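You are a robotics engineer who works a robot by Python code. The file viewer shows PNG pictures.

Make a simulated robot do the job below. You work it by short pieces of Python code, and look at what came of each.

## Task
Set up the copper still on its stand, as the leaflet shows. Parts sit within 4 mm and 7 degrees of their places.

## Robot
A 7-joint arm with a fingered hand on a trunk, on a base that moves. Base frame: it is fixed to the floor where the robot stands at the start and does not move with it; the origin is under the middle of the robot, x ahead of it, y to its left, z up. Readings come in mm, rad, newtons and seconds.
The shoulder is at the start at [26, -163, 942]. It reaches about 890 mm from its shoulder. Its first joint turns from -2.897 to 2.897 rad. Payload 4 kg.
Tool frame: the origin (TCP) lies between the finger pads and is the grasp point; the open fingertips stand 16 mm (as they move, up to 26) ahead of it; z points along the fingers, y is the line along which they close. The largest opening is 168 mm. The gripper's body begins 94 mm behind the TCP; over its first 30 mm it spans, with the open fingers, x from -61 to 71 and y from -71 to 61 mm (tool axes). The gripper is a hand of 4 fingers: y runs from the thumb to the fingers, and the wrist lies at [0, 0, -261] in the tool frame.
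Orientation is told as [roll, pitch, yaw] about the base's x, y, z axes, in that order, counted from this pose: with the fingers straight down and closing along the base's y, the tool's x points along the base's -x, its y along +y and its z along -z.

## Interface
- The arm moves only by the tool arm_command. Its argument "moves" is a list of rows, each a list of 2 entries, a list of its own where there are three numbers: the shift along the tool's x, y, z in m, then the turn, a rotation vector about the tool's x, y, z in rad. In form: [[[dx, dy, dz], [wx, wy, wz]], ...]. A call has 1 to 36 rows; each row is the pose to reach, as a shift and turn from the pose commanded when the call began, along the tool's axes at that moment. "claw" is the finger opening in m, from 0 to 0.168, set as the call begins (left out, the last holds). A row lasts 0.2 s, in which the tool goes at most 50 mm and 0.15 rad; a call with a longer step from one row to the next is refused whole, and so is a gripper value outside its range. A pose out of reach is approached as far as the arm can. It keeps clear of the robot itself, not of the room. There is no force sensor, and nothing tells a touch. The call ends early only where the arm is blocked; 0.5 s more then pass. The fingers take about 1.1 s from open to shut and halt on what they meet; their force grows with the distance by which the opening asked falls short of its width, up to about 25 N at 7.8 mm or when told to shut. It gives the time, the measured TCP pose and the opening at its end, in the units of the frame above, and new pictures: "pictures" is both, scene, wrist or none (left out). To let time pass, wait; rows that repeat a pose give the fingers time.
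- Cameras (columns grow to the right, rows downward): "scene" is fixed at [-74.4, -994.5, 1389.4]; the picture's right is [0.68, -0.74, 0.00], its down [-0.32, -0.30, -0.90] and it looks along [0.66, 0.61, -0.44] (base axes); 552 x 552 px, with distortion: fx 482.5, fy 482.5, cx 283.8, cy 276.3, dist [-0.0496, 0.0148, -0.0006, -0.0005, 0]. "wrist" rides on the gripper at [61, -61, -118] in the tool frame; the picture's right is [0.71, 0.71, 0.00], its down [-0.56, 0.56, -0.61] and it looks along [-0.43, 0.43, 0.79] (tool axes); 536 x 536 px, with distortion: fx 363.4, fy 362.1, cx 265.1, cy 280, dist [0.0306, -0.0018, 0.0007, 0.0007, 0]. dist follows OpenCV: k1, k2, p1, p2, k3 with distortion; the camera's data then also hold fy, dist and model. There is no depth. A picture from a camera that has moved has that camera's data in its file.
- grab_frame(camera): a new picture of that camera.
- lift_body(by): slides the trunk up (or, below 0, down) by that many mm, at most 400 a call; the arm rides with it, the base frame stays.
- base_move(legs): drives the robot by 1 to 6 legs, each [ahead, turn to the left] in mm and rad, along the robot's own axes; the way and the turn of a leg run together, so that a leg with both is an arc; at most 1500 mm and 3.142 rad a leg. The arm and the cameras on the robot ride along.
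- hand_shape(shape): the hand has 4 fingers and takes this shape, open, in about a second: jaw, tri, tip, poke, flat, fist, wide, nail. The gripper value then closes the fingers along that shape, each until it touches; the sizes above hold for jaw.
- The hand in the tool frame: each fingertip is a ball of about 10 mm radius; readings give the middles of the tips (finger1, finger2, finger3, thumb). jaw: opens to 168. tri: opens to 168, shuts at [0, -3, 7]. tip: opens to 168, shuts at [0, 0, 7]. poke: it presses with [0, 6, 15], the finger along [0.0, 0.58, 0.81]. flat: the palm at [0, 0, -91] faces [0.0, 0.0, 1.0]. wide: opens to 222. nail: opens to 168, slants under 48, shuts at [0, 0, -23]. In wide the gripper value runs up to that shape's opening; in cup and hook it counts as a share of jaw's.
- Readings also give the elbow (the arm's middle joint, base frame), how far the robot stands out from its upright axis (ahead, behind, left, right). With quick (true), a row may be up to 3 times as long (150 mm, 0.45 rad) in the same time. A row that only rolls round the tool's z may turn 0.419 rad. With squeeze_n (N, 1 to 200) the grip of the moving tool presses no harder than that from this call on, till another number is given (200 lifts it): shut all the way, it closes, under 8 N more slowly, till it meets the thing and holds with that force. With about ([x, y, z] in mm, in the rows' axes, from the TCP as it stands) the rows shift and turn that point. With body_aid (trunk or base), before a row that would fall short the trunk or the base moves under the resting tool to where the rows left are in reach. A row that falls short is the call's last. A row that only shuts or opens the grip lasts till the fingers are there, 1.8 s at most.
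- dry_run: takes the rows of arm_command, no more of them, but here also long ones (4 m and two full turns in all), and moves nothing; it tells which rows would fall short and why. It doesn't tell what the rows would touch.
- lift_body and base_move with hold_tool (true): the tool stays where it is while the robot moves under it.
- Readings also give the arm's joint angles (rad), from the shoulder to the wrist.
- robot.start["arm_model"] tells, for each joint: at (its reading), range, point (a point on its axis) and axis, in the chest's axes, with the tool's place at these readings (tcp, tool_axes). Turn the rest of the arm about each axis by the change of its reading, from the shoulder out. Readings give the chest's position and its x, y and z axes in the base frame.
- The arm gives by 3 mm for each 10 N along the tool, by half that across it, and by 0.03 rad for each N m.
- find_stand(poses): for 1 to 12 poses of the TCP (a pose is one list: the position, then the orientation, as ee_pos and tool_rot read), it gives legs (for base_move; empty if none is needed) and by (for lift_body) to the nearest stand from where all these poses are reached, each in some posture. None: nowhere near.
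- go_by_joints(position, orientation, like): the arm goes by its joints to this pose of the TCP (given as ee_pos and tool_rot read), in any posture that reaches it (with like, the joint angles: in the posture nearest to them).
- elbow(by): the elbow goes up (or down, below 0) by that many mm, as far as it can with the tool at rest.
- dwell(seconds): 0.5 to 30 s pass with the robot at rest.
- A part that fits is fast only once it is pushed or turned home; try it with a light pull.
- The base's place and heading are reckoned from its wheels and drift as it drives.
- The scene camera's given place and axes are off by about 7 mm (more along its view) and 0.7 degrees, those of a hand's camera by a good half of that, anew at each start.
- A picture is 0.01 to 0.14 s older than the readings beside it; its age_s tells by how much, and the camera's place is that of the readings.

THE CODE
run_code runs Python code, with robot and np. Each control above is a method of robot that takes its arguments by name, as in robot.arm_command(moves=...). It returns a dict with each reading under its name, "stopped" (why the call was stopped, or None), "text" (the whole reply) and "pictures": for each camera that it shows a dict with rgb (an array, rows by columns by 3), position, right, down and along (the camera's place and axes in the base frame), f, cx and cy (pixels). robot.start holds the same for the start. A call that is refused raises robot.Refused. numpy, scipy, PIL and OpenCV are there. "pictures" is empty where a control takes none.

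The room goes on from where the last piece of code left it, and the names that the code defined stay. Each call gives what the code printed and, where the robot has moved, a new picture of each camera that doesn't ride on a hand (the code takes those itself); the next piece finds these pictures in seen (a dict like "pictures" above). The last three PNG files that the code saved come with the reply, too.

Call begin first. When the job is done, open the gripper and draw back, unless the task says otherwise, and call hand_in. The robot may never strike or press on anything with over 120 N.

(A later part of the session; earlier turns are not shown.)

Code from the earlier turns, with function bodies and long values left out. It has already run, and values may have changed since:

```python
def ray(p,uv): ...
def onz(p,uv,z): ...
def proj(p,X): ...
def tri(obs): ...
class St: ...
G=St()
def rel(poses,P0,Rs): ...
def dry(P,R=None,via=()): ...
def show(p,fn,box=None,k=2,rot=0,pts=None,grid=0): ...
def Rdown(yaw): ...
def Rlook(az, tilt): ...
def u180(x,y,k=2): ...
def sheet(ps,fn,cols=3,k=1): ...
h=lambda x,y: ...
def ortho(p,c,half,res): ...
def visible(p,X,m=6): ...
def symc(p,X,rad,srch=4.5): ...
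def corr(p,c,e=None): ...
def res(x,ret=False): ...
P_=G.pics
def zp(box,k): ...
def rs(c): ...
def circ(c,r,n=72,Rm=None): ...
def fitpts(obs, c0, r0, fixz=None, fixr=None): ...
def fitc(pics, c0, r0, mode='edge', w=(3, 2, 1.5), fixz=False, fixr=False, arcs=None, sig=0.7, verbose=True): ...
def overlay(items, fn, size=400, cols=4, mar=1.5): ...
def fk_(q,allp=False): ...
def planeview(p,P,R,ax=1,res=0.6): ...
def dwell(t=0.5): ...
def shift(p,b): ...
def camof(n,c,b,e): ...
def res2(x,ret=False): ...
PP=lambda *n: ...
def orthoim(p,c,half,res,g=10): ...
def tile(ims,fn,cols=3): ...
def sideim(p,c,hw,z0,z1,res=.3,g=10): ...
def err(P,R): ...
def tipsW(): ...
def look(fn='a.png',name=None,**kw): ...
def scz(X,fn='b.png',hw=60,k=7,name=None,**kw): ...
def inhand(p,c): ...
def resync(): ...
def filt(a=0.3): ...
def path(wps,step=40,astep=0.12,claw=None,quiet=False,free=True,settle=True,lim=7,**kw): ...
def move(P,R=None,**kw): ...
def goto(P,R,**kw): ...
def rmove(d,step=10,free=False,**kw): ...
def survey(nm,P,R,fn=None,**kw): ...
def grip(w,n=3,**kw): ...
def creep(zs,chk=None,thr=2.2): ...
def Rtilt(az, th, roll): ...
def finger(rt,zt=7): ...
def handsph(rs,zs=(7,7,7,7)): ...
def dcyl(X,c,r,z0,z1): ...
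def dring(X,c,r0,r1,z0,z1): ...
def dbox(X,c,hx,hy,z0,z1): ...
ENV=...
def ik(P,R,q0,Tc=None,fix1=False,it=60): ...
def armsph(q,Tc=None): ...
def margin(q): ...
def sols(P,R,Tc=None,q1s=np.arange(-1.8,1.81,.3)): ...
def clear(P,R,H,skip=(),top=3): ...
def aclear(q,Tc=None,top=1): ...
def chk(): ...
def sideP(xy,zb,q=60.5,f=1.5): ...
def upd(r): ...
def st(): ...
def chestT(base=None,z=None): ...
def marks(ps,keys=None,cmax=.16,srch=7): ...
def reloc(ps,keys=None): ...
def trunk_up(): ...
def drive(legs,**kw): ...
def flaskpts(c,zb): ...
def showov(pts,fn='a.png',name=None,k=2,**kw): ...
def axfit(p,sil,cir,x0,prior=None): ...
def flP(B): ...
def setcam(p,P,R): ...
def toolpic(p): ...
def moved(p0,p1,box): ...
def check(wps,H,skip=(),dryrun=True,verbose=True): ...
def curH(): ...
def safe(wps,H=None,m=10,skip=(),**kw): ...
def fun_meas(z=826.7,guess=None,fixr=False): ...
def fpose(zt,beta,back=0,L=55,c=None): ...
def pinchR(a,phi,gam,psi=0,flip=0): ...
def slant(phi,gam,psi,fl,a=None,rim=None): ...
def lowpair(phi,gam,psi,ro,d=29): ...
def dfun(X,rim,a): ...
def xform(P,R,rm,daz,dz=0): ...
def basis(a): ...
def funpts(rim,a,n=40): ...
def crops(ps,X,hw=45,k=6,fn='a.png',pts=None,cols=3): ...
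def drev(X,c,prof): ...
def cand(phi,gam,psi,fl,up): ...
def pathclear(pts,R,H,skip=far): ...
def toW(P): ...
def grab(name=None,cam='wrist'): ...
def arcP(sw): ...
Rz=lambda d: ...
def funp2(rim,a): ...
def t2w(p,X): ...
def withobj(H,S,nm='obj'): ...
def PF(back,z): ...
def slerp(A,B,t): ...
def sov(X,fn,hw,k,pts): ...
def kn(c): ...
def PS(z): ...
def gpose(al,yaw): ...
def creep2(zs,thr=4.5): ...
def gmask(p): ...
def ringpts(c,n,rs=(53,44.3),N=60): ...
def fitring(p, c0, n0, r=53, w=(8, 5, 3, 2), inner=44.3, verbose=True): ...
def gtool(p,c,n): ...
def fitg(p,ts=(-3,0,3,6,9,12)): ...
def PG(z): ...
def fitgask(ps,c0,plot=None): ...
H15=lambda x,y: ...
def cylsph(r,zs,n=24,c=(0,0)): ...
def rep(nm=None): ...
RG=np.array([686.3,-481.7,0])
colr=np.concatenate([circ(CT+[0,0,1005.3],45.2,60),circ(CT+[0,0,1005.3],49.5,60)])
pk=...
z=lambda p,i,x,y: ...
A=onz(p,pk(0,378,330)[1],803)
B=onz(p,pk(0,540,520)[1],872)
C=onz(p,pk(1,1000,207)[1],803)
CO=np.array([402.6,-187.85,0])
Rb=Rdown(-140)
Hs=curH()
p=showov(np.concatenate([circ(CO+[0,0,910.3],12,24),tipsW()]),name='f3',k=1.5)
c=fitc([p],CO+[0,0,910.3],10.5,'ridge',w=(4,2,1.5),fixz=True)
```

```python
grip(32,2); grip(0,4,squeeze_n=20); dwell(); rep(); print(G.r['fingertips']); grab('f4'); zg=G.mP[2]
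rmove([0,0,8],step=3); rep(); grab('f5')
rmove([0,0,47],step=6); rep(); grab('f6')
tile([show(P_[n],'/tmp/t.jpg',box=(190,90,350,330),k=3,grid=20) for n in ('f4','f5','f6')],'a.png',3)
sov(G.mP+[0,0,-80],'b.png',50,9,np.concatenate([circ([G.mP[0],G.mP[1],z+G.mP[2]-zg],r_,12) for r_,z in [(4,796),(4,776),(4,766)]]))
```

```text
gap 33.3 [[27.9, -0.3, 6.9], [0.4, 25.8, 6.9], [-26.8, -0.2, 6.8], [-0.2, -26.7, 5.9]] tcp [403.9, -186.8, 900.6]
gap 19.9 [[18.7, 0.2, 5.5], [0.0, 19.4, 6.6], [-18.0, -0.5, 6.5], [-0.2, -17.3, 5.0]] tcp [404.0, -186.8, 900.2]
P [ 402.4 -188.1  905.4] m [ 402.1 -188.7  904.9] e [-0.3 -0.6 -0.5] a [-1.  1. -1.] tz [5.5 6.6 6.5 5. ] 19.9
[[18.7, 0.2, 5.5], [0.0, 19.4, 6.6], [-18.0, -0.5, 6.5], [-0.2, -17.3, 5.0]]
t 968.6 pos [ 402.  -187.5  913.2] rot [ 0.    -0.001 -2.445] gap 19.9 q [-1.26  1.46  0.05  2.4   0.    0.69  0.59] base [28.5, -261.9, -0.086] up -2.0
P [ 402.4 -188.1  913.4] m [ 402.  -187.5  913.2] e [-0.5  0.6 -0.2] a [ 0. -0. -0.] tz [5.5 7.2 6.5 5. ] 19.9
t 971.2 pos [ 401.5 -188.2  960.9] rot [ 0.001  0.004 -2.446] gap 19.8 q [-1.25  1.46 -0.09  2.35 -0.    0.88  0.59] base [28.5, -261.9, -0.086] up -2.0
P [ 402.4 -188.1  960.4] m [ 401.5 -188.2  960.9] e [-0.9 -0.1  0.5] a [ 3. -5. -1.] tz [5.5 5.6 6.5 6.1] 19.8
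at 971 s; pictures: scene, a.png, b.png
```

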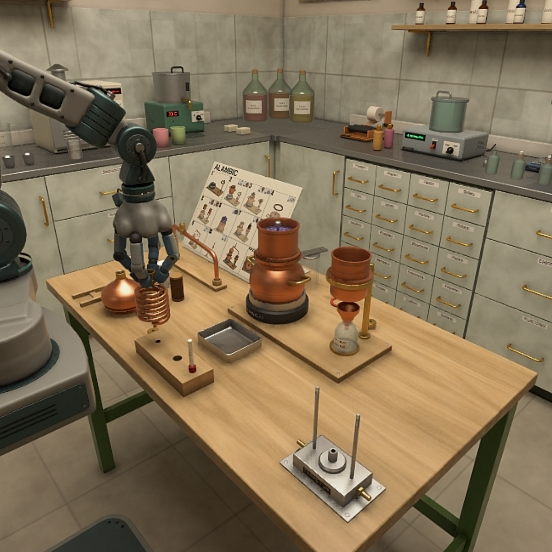

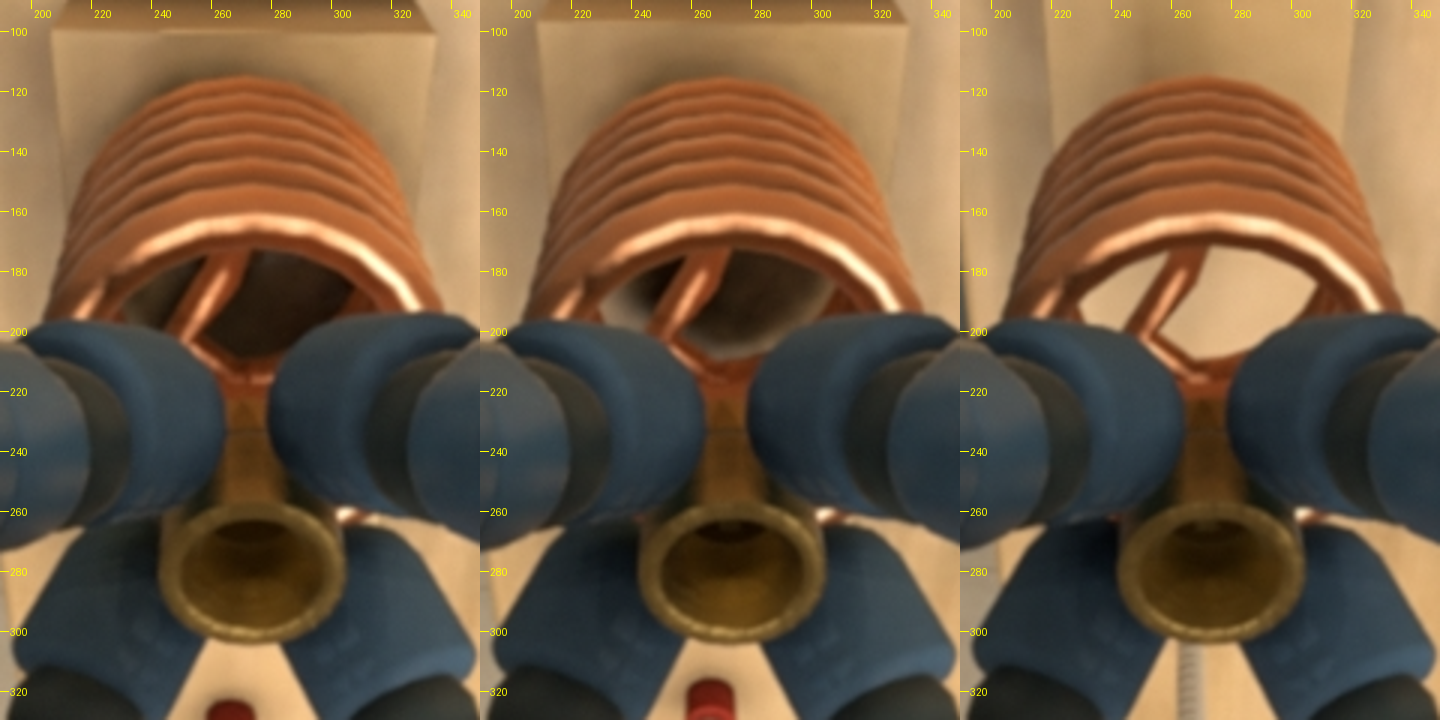

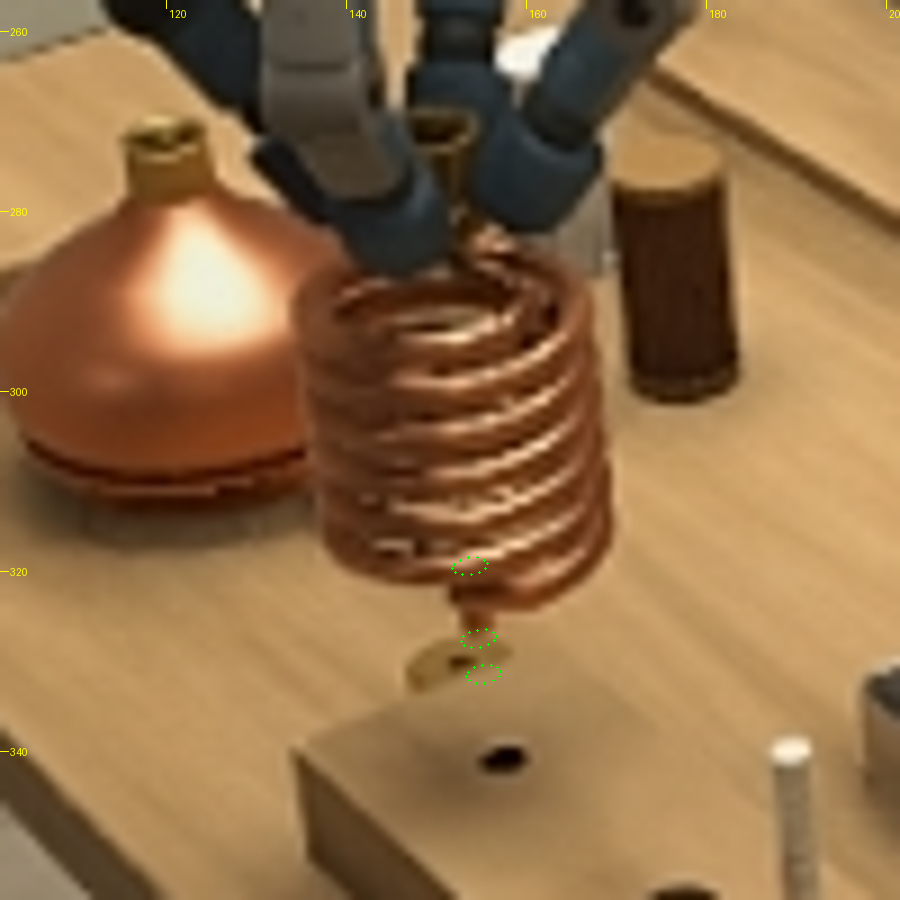

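```python
ENV.pop('coil'); HO=withobj(curH(),np.concatenate([cylsph(34,[35,70,109]),cylsph(4,[130],8)]),'coil')
w=[(CO+[10,0,1060],Rb),(np.array([470,-380,1160.]),Rb)]
print(check(w,HO)); safe(w,HO,m=10,step=25)
trunk_up(); drive([[100,0]])
p=look('a.png','f7',k=1.5); marks([p])
```

```text
[ 413. -188. 1060.] [(43.5, 'block', 'coil'), (75.5, 'table', 'coil')]
[ 470. -380. 1160.] [(120.5, 'thermo', 'coil'), (173.1, 'block', 'coil')]
every row is in reach
43.5
t 975.0 pos [ 470.6 -378.1 1159. ] rot [ 0.001  0.004 -2.445] gap 19.4 q [-0.77  1.38  0.04  1.48  0.08  1.61  0.11] base [28.5, -261.9, -0.086] up -2.0
None
t 977.3 pos [ 570.3 -386.1 1159.4] rot [ 0.001  0.004 -2.445] gap 19.5 q [-0.77  1.38  0.04  1.48  0.07  1.61  0.11] base [129.7, -268.8, -0.081] up -1.0
s3 [-0.1 -0.2] 0.04 |
at 977 s; pictures: scene, a.png
```

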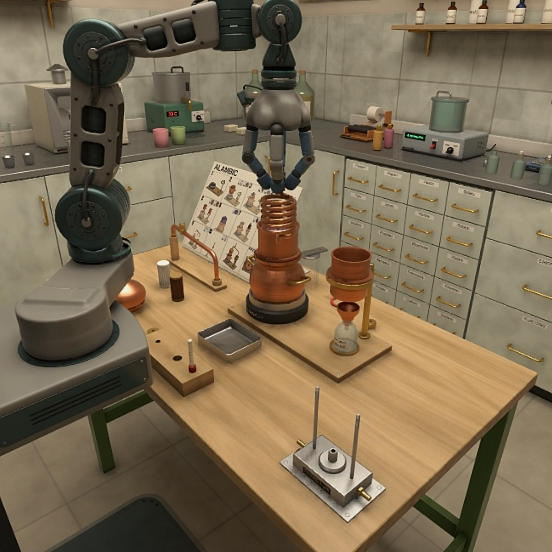

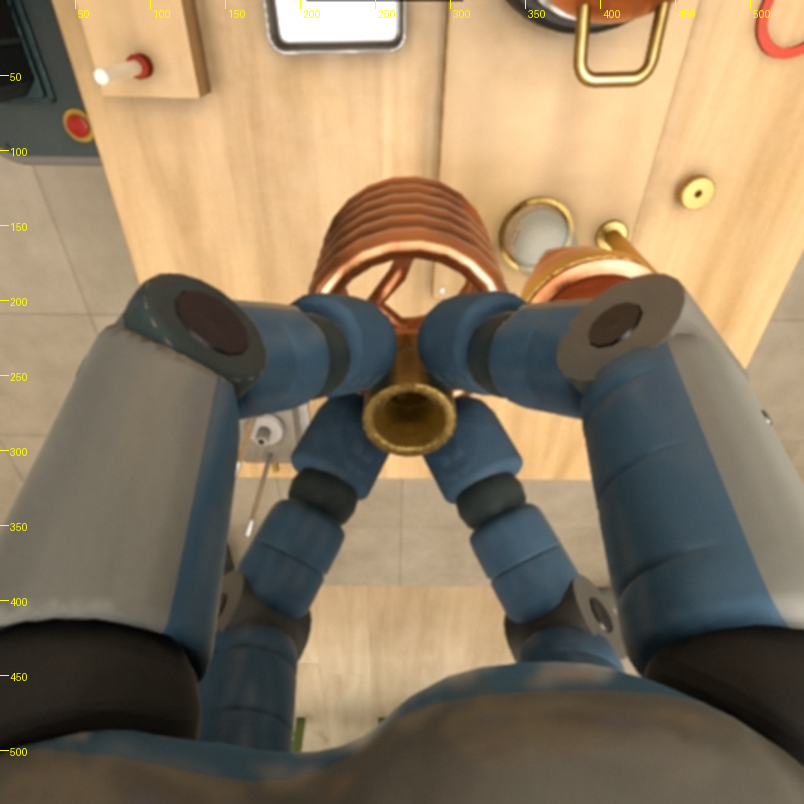

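```python
Rb2=Rdown(-141.5); BC=np.array([686.3,-481.5,0])
w=[(BC+[0,0,1160],Rb2),(BC+[0,0,1125],Rb2)]
print(check(w,HO,['bucket'])); path(w[:1],step=20); rep(); grab('f8'); path(w[1:],step=10); rep(); p=grab('f9')
for n in ('f8','f9'):
    a=np.degrees(np.arctan2(*(P_[n]['position']-BC)[[1,0]]))
    cb=fitc([P_[n]],BC+[0,0,1003.5],37.6,'out+',w=(4,2,1.5),fixz=True,fixr=True,arcs=[(a-70,a+70)])
hx=np.concatenate([circ(t2w(p,[0,0,z])[0],33.3,40) for z in (38,102)])
show(p,'a.png',box=(180,70,360,230),k=6,grid=20,pts=proj(p,np.concatenate([circ(cb[:3],37.6,60),hx]))); sov(BC+[0,0,1040],'b.png',50,9,hx)
```

```text
[ 686. -482. 1160.] [(74.3, 'uring', 'coil'), (104.9, 'arm_', 'coil')]
[ 686. -482. 1125.] [(54.6, 'uring', 'coil'), (57.3, 'arm_', 'coil')]
every row is in reach
54.6
t 979.9 pos [ 683.8 -480.8 1161.2] rot [ 0.002 -0.002 -2.471] gap 19.8 q [-0.38  0.94  0.45  0.93 -0.01  1.76  0.27] base [129.7, -268.8, -0.081] up -1.0
P [ 685.5 -481.3 1160.4] m [ 683.8 -480.8 1161.2] e [-1.8  0.5  0.8] a [-2.  0. -1.] tz [5.5 5.7 5.6 6.1] 19.8
t 982.5 pos [ 687.2 -482.1 1126.1] rot [ 0.002 -0.002 -2.471] gap 19.8 q [-0.44  1.01  0.46  1.04 -0.04  1.64  0.28] base [129.7, -268.8, -0.081] up -1.0
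P [ 686.6 -481.7 1125.3] m [ 687.2 -482.1 1126.1] e [ 0.6 -0.4  0.8] a [-2.  0. -1.] tz [5.5 5.7 5.6 6.1] 19.8
circle [ 684.922 -481.695 1003.5     37.6  ] n [35] mad 0.25
circle [ 685.207 -481.722 1003.5     37.6  ] n [35] mad 0.24
at 982 s; pictures: scene, a.png, b.png
```

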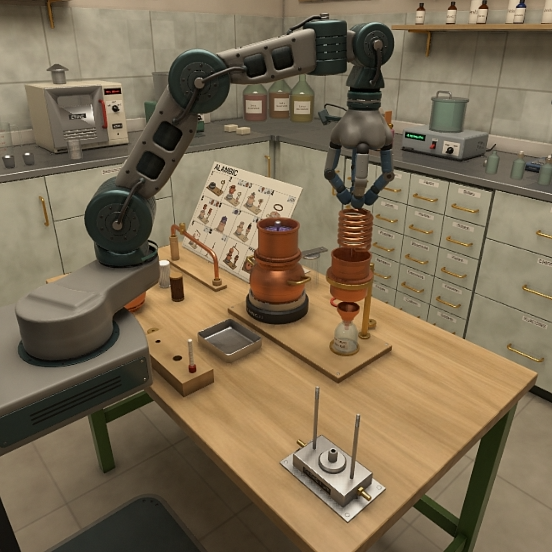

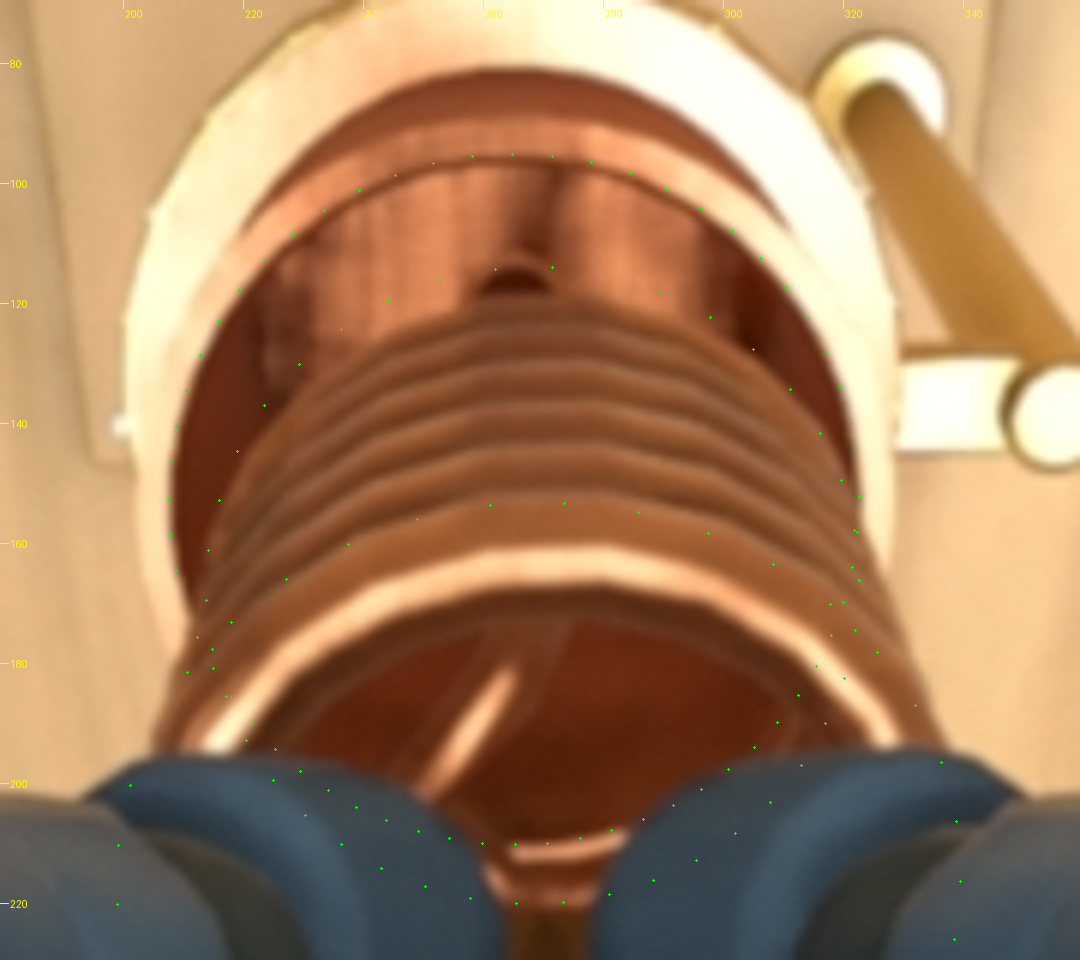

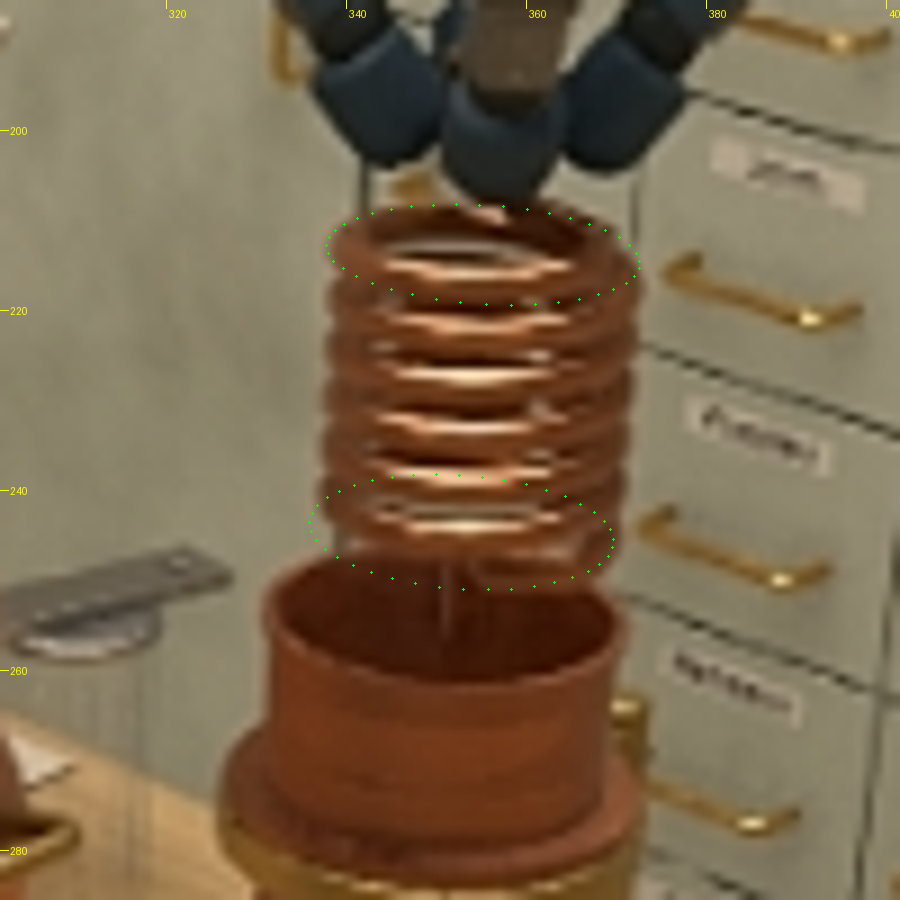

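```python
tgt=np.array([684.5,-480.9,0])
move(tgt+[0,0,1118],Rb2,step=4); rep()
for z in (1108,1095,1075,1056,1049,1043,1036,1032,1029.5,1027,1025):
    move(tgt+[0,0,z],Rb2,step=5,free=False,quiet=True); e=rep()
    if z==1075: grab('f10')
    if e[2]>2.6: break
p=grab('f11')
tile([show(P_[n],'/tmp/t.jpg',box=(170,80,370,330),k=3,grid=20) for n in ('f10','f11')],'a.png',2); sov(BC+[0,0,960],'b.png',55,8,None)
```

```text
t 983.9 pos [ 685.9 -481.1 1118.3] rot [ 0.002 -0.002 -2.471] gap 20.1 q [-0.46  1.04  0.46  1.07 -0.06  1.61  0.29] base [129.7, -268.8, -0.081] up -1.0
P [ 684.9 -481.  1118.1] m [ 685.9 -481.1 1118.3] e [ 1.  -0.1  0.2] a [-2.  0. -1.] tz [5.5 5.7 5.6 6.1] 20.1
P [ 684.5 -480.9 1108. ] m [ 685.7 -480.1 1108.4] e [1.2 0.8 0.4] a [-2.  1. -1.] tz [5.5 5.7 5.6 6.1] 20.2
P [ 684.5 -480.9 1095. ] m [ 684.7 -480.8 1096.3] e [0.2 0.1 1.3] a [0. 0. 0.] tz [5.5 5.7 5.6 6.1] 20.1
P [ 684.5 -480.9 1075. ] m [ 685.5 -479.  1075.1] e [1.  1.9 0.1] a [ 1. -1.  0.] tz [5.5 5.7 5.6 6.1] 20.1
P [ 684.5 -480.9 1056. ] m [ 685.6 -480.4 1055.9] e [ 1.1  0.5 -0.1] a [ 1. -1.  0.] tz [5.5 5.7 5.6 6.1] 20.1
P [ 684.5 -480.9 1049. ] m [ 685.6 -481.4 1050.1] e [ 1.1 -0.5  1.1] a [ 1. -1.  0.] tz [5.5 5.7 5.6 6.1] 20.1
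P [ 684.5 -480.9 1043. ] m [ 684.9 -480.7 1043.4] e [0.4 0.2 0.4] a [ 1. -1.  0.] tz [5.5 5.7 5.6 6.1] 20.1
P [ 684.5 -480.9 1036. ] m [ 684.3 -482.2 1035.9] e [-0.2 -1.3 -0.1] a [0. 0. 0.] tz [5.5 5.7 5.6 6.1] 20.1
P [ 684.5 -480.9 1032. ] m [ 685.2 -481.5 1032.5] e [ 0.7 -0.6  0.5] a [ 1. -1.  0.] tz [5.5 5.7 5.6 6.1] 20.2
P [ 684.5 -480.9 1029.5] m [ 686.2 -481.5 1030.5] e [ 1.7 -0.6  1. ] a [ 1. -1.  0.] tz [5.5 5.7 5.6 6.1] 20.2
P [ 684.5 -480.9 1027. ] m [ 685.6 -481.2 1027.7] e [ 1.1 -0.3  0.7] a [ 1. -1.  0.] tz [5.5 5.7 5.6 6.1] 20.2
P [ 684.5 -480.9 1025. ] m [ 685.3 -480.  1027.1] e [0.8 0.9 2.1] a [ 1. -1.  0.] tz [5.5 5.7 5.6 6.1] 20.2
at 1000 s; pictures: scene, a.png, b.png
```

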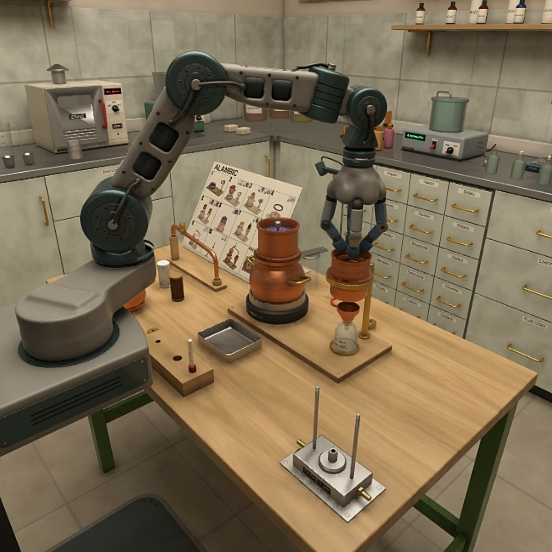

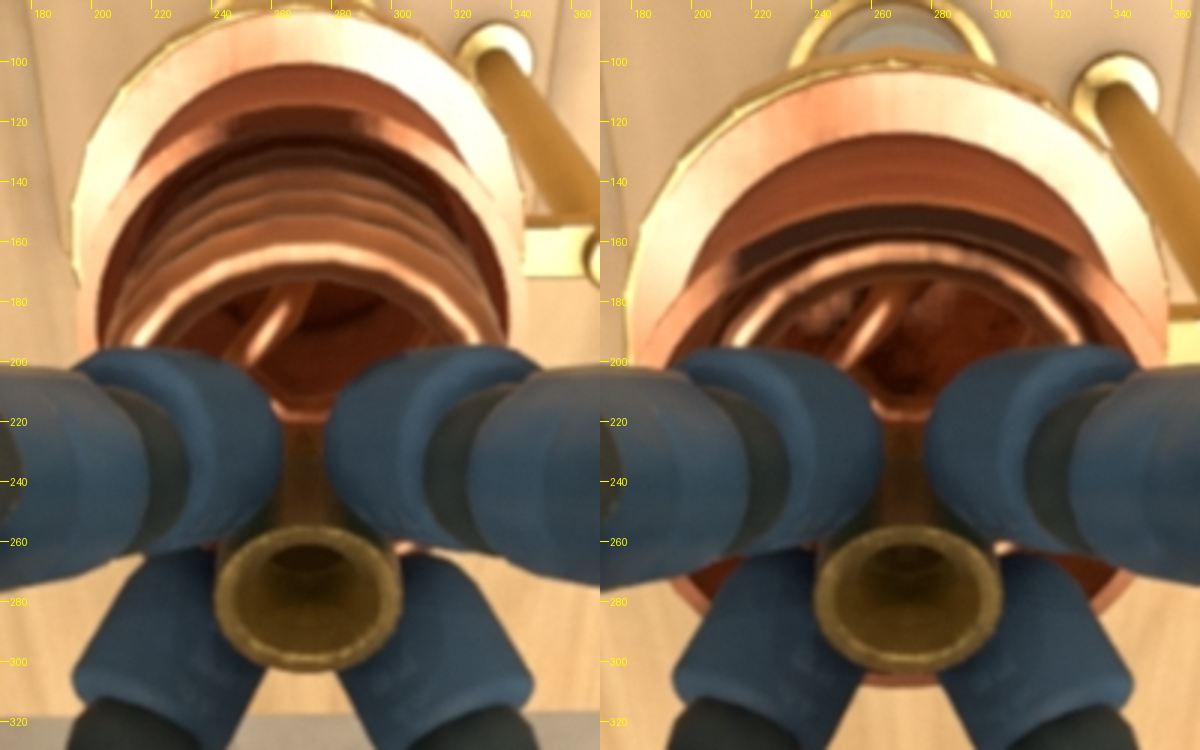

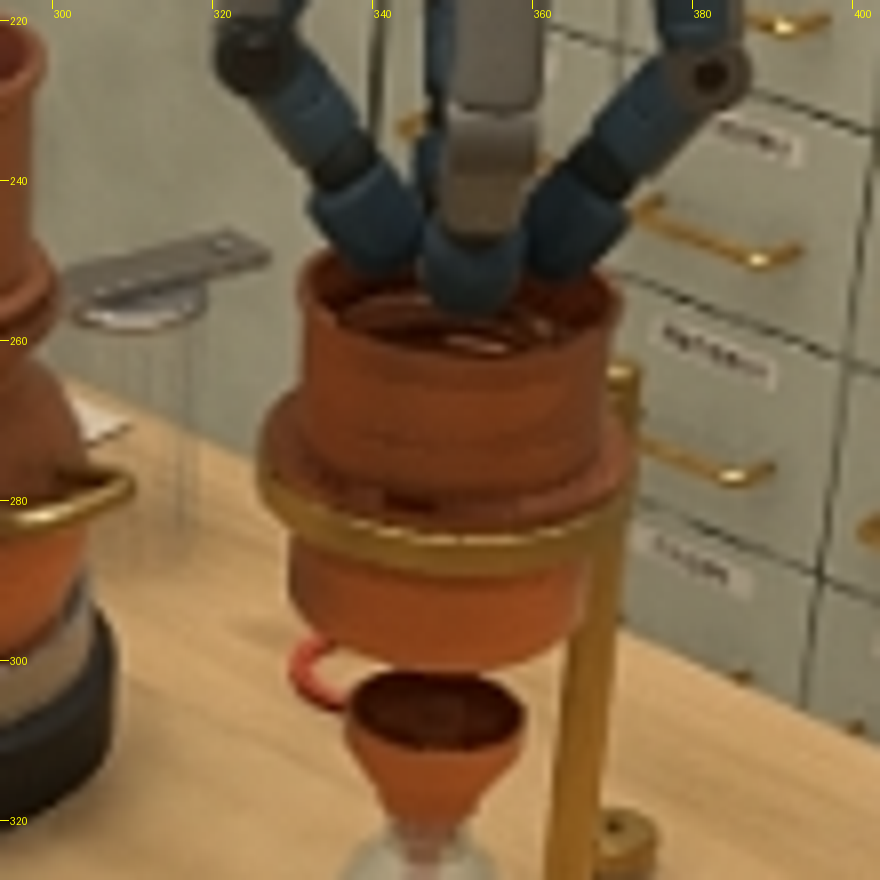

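```python
move(tgt+[0,0,1023.5],Rb2,step=5,free=False,quiet=True); rep(); move(tgt+[0,0,1026],Rb2,step=5,free=False,quiet=True)
grip(50,3); rmove([0,0,45],step=10); grip(130,2); rmove([0,0,20],free=True); grab('d6')
move(np.array([668,-485,1090.]),Rdown(-55)); grab('d7')
ps=PP('d6','d7'); marks(ps); cb=fitc(ps,RG+[0,0,1003.5],37.6,'out+',w=(3,2,1.5)); cs=fitc(ps,RG+[0,0,1032],10.5,'ridge',w=(5,3,1.5))
pk=crops(ps,RG+[0,0,1000],hw=100,k=3,cols=2,fn='c.png',pts=np.concatenate([circ(cb[:3],cb[3],40),circ(cs[:3],cs[3],20)]))
ENV['coil']=lambda X:dcyl(X,RG,12,1000,1033)
Hj=curH(); grip(168,1); Hj=handsph((94,)*4)
safe([(np.array([560,-380,1110.]),Rdown(-55)),(np.array([500,-100,1080.]),Rdown(-30)),(np.array([450,30,980.]),Rdown(-20))],Hj,m=15); look('a.png','o0',k=1.5)
safe([(np.array([475,70,980.]),Rdown(-125))],Hj,m=15); look('b.png','o1',k=1.5)
```

```text
P [ 684.5 -480.9 1023.5] m [ 685.7 -481.8 1023.8] e [ 1.2 -0.9  0.3] a [ 1. -1.  0.] tz [5.5 5.7 5.6 6.1] 20.2
gap 49.7 [[33.6, 0.1, 6.7], [-0.7, 35.2, 6.2], [-34.5, 0.5, 8.1], [0.7, -34.4, 7.6]] tcp [685.4, -479.7, 1021.5]
t 1005.8 pos [ 685.5 -480.8 1071.9] rot [ 0.     0.001 -2.47 ] gap 49.3 q [-0.44  1.01  0.43  1.28 -0.01  1.44  0.25] base [129.7, -268.8, -0.081] up -1.0
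gap 129.7 [[74.1, 0.0, 6.7], [-0.8, 73.7, 7.1], [-74.5, -0.4, 7.0], [0.5, -74.4, 6.9]] tcp [686.7, -479.6, 1067.2]
t 1008.2 pos [ 686.1 -481.1 1091.5] rot [ 0.     0.001 -2.47 ] gap 129.8 q [-0.41  0.98  0.41  1.23 -0.02  1.5   0.26] base [129.7, -268.8, -0.081] up -1.0
t 1011.8 pos [ 668.1 -484.6 1089.7] rot [-0.001  0.001 -0.961] gap 129.8 q [-0.39  0.99  0.35  1.33 -0.    1.46 -1.29] base [129.7, -268.8, -0.081] up -1.0
nut2 [-1.5  0.2] 0.01 | 
s3 [-0.4 -0. ] 0.02 | 
circle [ 685.684 -480.921 1004.249   37.304] n [90, 90] mad 0.24
circle [ 685.722 -481.445 1029.332   10.494] n [87, 90] mad 0.03
gap 167.5 [[93.9, 0.6, 7.7], [-0.3, 92.8, 6.5], [-94.3, -0.6, 7.3], [-0.2, -93.6, 7.1]] tcp [669.3, -483.4, 1085.0]
t 1017.2 pos [451.7  30.4 982.4] rot [-0.001  0.001 -0.349] gap 167.6 q [-1.48  0.85 -0.07  2.24 -0.    0.97 -0.67] base [129.7, -268.8, -0.081] up -1.0
t 1021.2 pos [473.1  69.9 981. ] rot [-0.003 -0.002 -2.181] gap 167.6 q [-1.63  0.97  0.14  2.   -0.    1.    1.18] base [129.7, -268.8, -0.081] up -1.0
at 1021 s; pictures: scene, c.png, a.png, b.png
```

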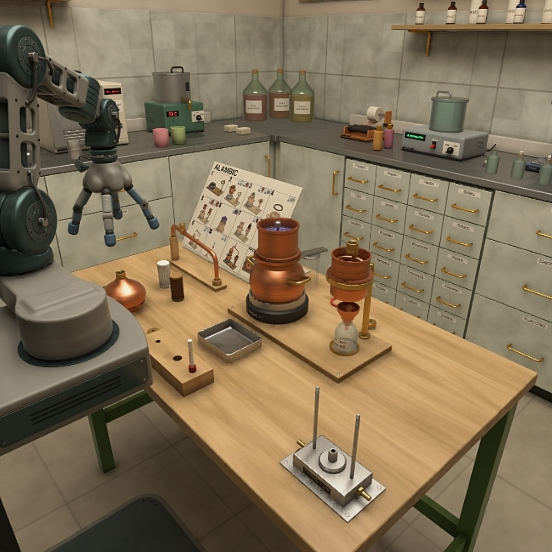

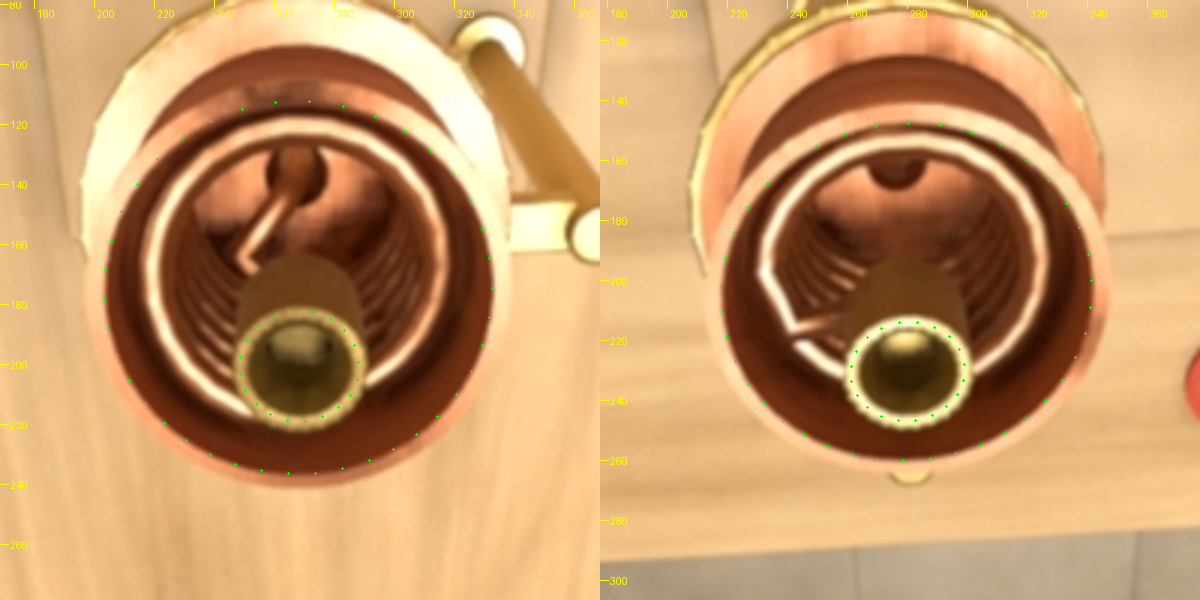

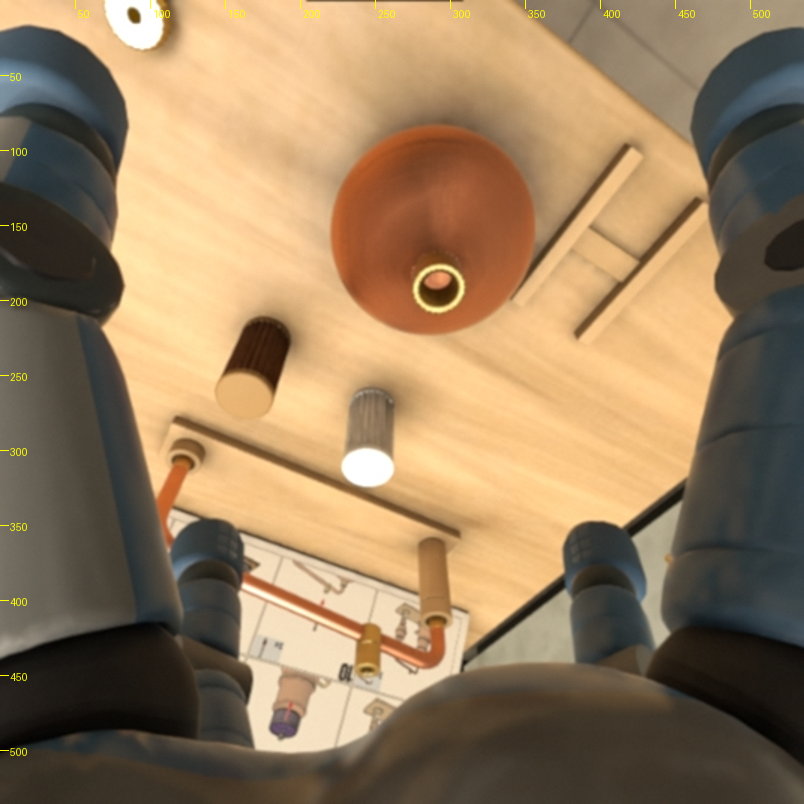

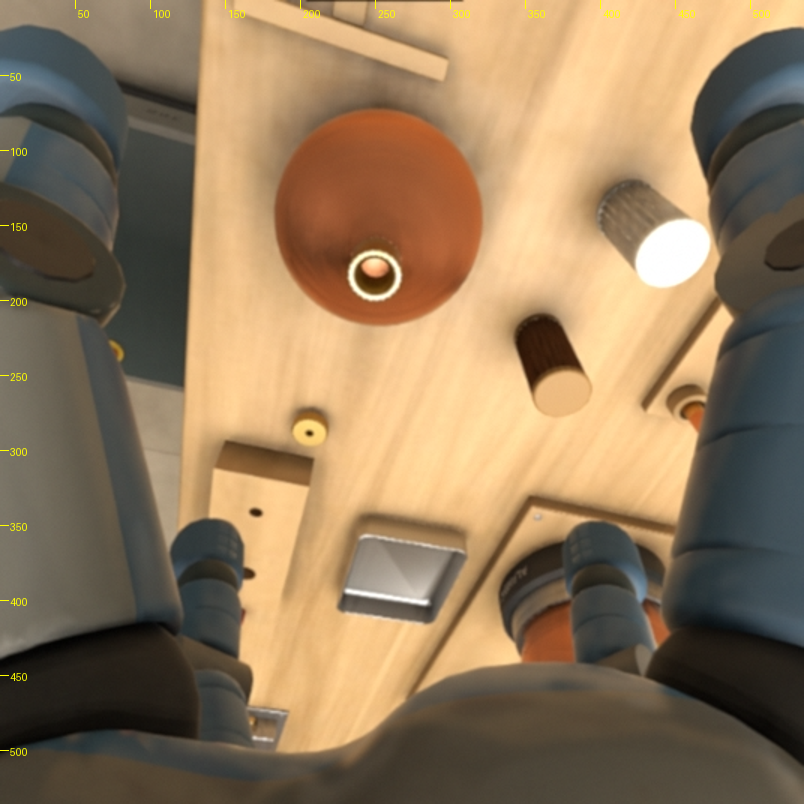

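```python
CS=np.array([685.7,-481.4,1029.3])
ps=PP('o0','o1'); marks(ps)
t=tri([(ps[0],H15(438,288)),(ps[1],H15(375,275))]); print(t)
cs=fitc(ps,t[0],10.5,'ridge',w=(4,2,1.5)); ON=cs[:3]*[1,1,0]; zt=cs[2]
cd=fitc(ps,ON+[0,0,802],56,'out+',w=(8,4,2))
ENV['onion']=lambda X:np.minimum(dcyl(X,ON,12,764,zt),np.minimum(dcyl(X,ON,58,764,815),np.minimum(dcyl(X,ON,40,764,828),dcyl(X,ON,24,764,838))))
Rb=Rdown(-140); grip(52,2); Hs=curH()
safe([(ON+[0,0,900],Rb)],Hs,m=12); p=grab('o2'); c=fitc([p],ON+[0,0,zt],10.5,'ridge',w=(4,2,1.5),fixz=True); assert np.linalg.norm(c[:2]-ON[:2])<3
safe([(ON+[0,0,zt-1.5],Rb)],Hs,m=3,step=10); rep()
p=showov(np.concatenate([circ(ON+[0,0,zt],12,24),circ(ON+[0,0,zt-18],12,24),tipsW()]),name='o3',k=2)
sov(ON+[0,0,820],'b.png',40,10,None)
```

```text
nut [-1.  -0.3] 0.04 | 
nut [-1.4 -1.1] 0.01 | 
(array([463.231,  53.447, 862.801]), array([0.098, 0.098]))
circle [463.011  53.47  863.778  10.531] n [90, 90] mad 0.01
circle [463.12   53.324 806.49   55.035] n [80, 90] mad 0.28
gap 51.5 [[34.8, 0.5, 6.8], [-0.4, 33.9, 6.4], [-34.6, 0.2, 6.2], [0.2, -35.1, 7.5]] tcp [475.7, 71.6, 976.3]
t 1025.0 pos [462.6  52.  904.7] rot [-0.003  0.001 -2.445] gap 52.0 q [-1.71  1.1   0.28  2.12 -0.    0.74  1.4 ] base [129.7, -268.8, -0.081] up -1.0
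circle [462.487  53.309 863.778  10.551] n [90] mad 0.0
t 1026.6 pos [462.2  52.6 862.7] rot [-0.003  0.001 -2.445] gap 52.0 q [-1.7   1.09  0.4   2.15 -0.    0.6   1.4 ] base [129.7, -268.8, -0.081] up -1.0
P [462.8  53.2 862.4] m [462.2  52.6 862.7] e [-0.6 -0.6  0.3] a [ 2.  1. -1.] tz [7.4 7.3 6.1 6.3] 52.0
at 1027 s; pictures: scene, a.png, b.png
```

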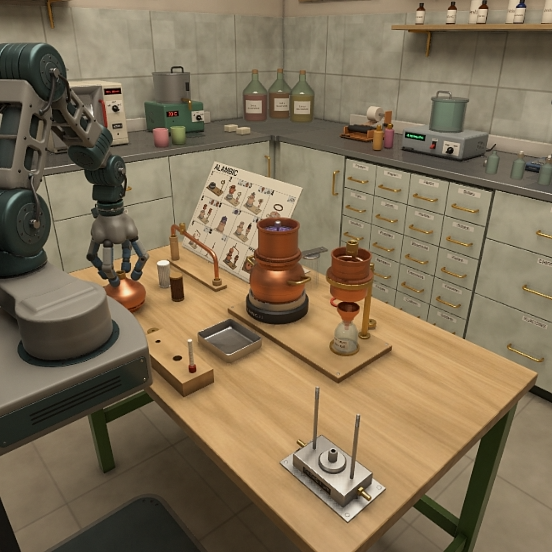

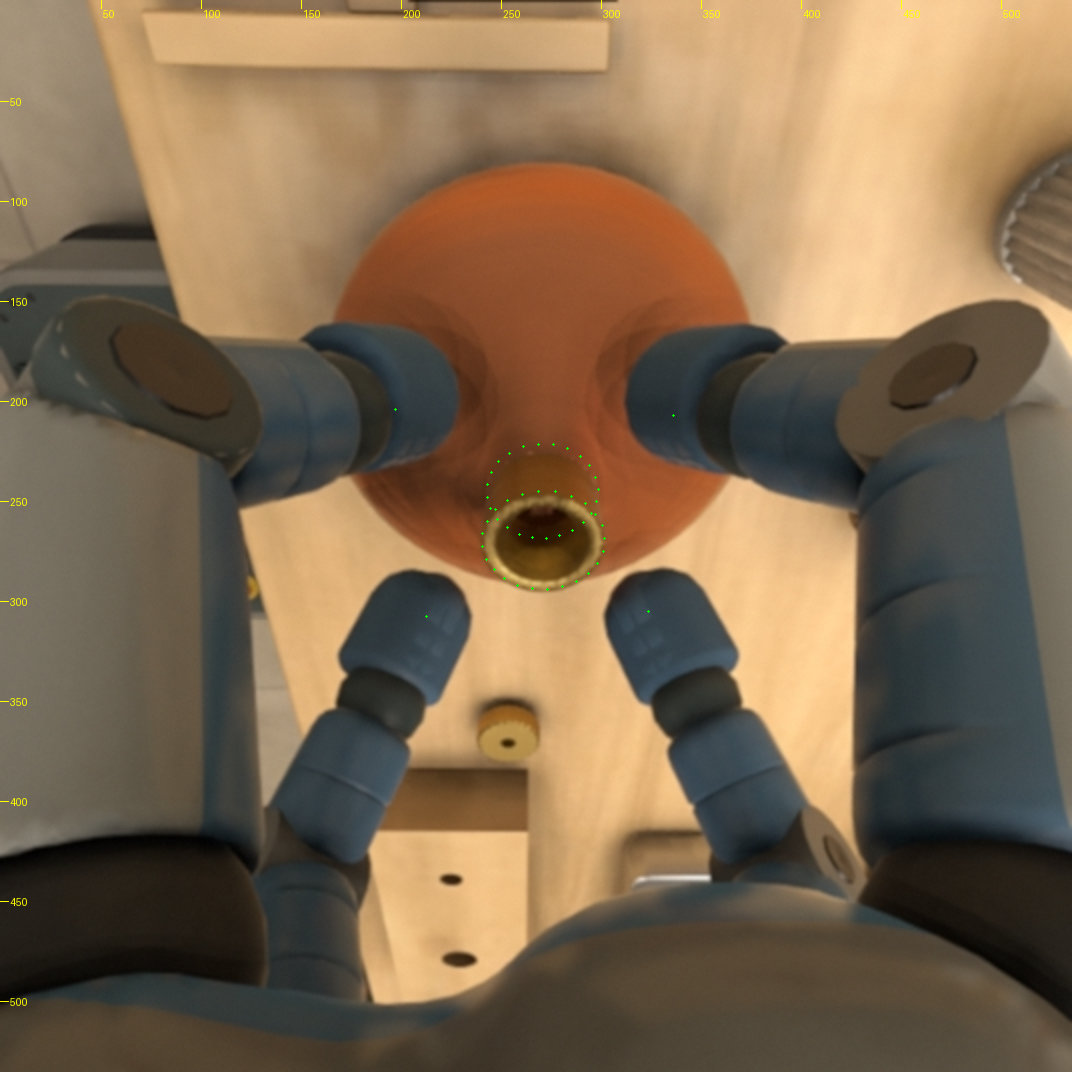

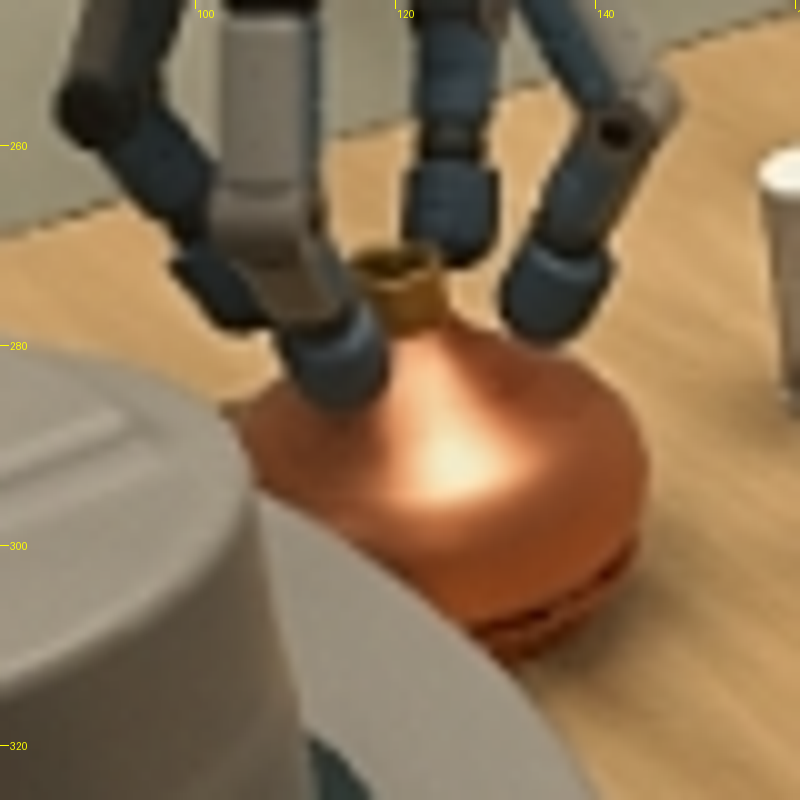

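```python
rmove([0.4,0,0.5],quiet=True); grip(32,2); grip(0,4,squeeze_n=20); dwell(); rep(); print(G.r['fingertips']); p=grab('o4'); zg=G.mP[2]
def domefit(p,z_t):
    a=np.degrees(np.arctan2(*(p['position']-p['tcp'])[[1,0]]))
    c=fitc([p],t2w(p,[0,0,z_t])[0],55,'edge',w=(5,3,1.5),fixz=True,fixr=True,arcs=[(a-55,a+55)],verbose=False); return inhand(p,c)
zeq=zg-806.5; d0=domefit(p,zeq); print(d0)
rmove([0,0,25],step=5); rep(); p=grab('o5'); print(domefit(p,zeq))
tile([show(P_[n],'/tmp/t.jpg',box=(150,70,390,330),k=3,grid=20) for n in ('o4','o5')],'a.png',2)
```

```text
gap 31.7 [[24.4, 0.1, 7.2], [-0.5, 25.6, 6.9], [-23.9, -0.4, 6.9], [0.2, -24.6, 8.1]] tcp [464.7, 54.4, 858.0]
gap 20.2 [[19.7, 0.0, 5.7], [0.2, 19.1, 5.5], [-17.4, 0.4, 6.8], [-0.2, -17.9, 6.0]] tcp [464.8, 54.4, 857.3]
P [463.2  53.2 862.9] m [462.3  52.6 862. ] e [-0.9 -0.6 -0.9] a [ 2.  1. -1.] tz [5.7 5.5 6.8 6. ] 20.2
[[19.7, 0.0, 5.7], [0.2, 19.1, 5.5], [-17.4, 0.4, 6.8], [-0.2, -17.9, 6.0]]
[ 1.179 -1.147 55.504]
t 1032.3 pos [463.9  54.9 887.3] rot [-0.003  0.001 -2.445] gap 20.3 q [-1.69  1.08  0.33  2.14 -0.    0.68  1.4 ] base [129.7, -268.8, -0.081] up -1.0
P [463.2  53.2 887.9] m [463.9  54.9 887.3] e [ 0.7  1.7 -0.6] a [ 2.  1. -1.] tz [5.9 5.9 6.8 6. ] 20.3
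[ 1.423 -1.142 55.504]
at 1032 s; pictures: scene, a.png
```

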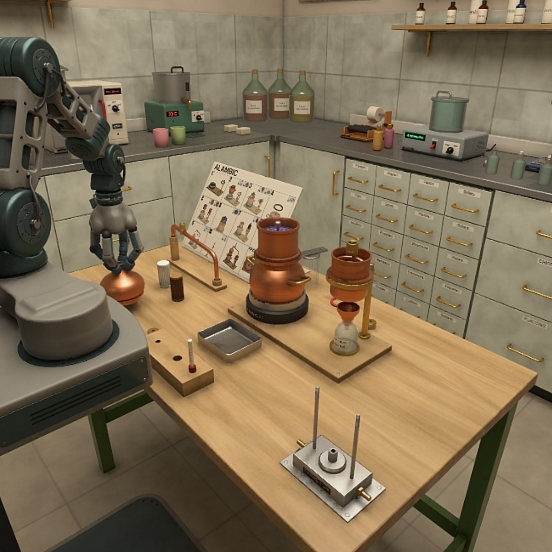

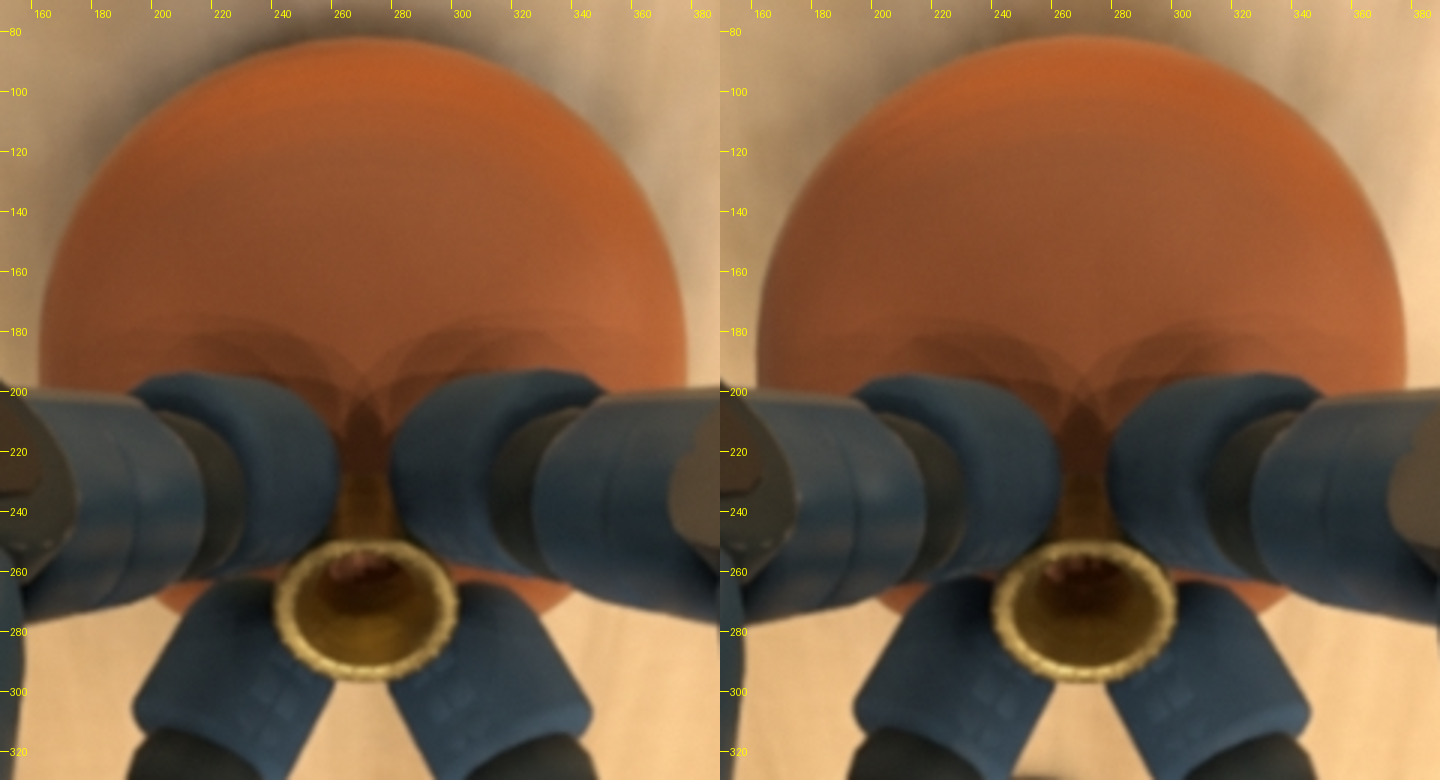

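```python
ENV.pop('onion'); HD=withobj(curH(),np.concatenate([cylsph(56,[55]),cylsph(50,[85]),cylsph(43,[98])]),'dome')
CT=np.array([707.9,-259.5,0])
w=[(ON+[0,0,1030],Rb),(np.array([540,-120,1140.]),Rb),(CT+[0,-45,1140],Rb)]
print(check(w,HD)); safe(w,HD,m=10,step=25); p=grab('o6')
cc=fitc([p],CT+[0,0,1005.3],45.2,'out+',w=(3,2,1.5),fixz=True,fixr=True,arcs=[(5,165)])
safe([(CT+[0,0,1140],Rb),(CT+[0,0,1118],Rb)],HD,m=5,step=15); rep(); p=grab('o7'); print(domefit(p,zeq))
tile([show(P_[n],'/tmp/t.jpg',box=(150,20,390,230),k=3,grid=20,pts=proj(P_[n],colr)) for n in ('o6','o7')],'a.png',2); sov(CT+[0,0,1030],'b.png',45,10,None)
```

```text
[ 463.   53. 1030.] [(35.3, 'table', 'dome'), (65.6, 'brown', 'dome')]
[ 540. -120. 1140.] [(125.9, 'brown', 'dome'), (133.8, 'white', 'dome')]
[ 708. -304. 1140.] [(32.0, 'col', 'dome'), (101.3, 'bucket', 'dome')]
every row is in reach
32.0
t 1038.3 pos [ 710.7 -302.8 1138.3] rot [-0.003  0.001 -2.445] gap 20.3 q [-0.79  1.04  0.4   1.09  0.02  1.66  0.53] base [129.7, -268.8, -0.081] up -1.0
circle [ 708.094 -259.686 1005.3     45.2  ] n [24] mad 0.0
t 1040.3 pos [ 709.3 -259.2 1117. ] rot [-0.001 -0.001 -2.445] gap 20.6 q [-0.88  1.04  0.38  1.19  0.04  1.58  0.59] base [129.7, -268.8, -0.081] up -1.0
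P [ 708.3 -259.4 1117.7] m [ 709.3 -259.2 1117. ] e [ 1.   0.2 -0.7] a [ 0.  1. -1.] tz [5.9 5.9 5.8 6. ] 20.6
[ 1.287 -1.104 55.5  ]
at 1040 s; pictures: scene, a.png, b.png
```

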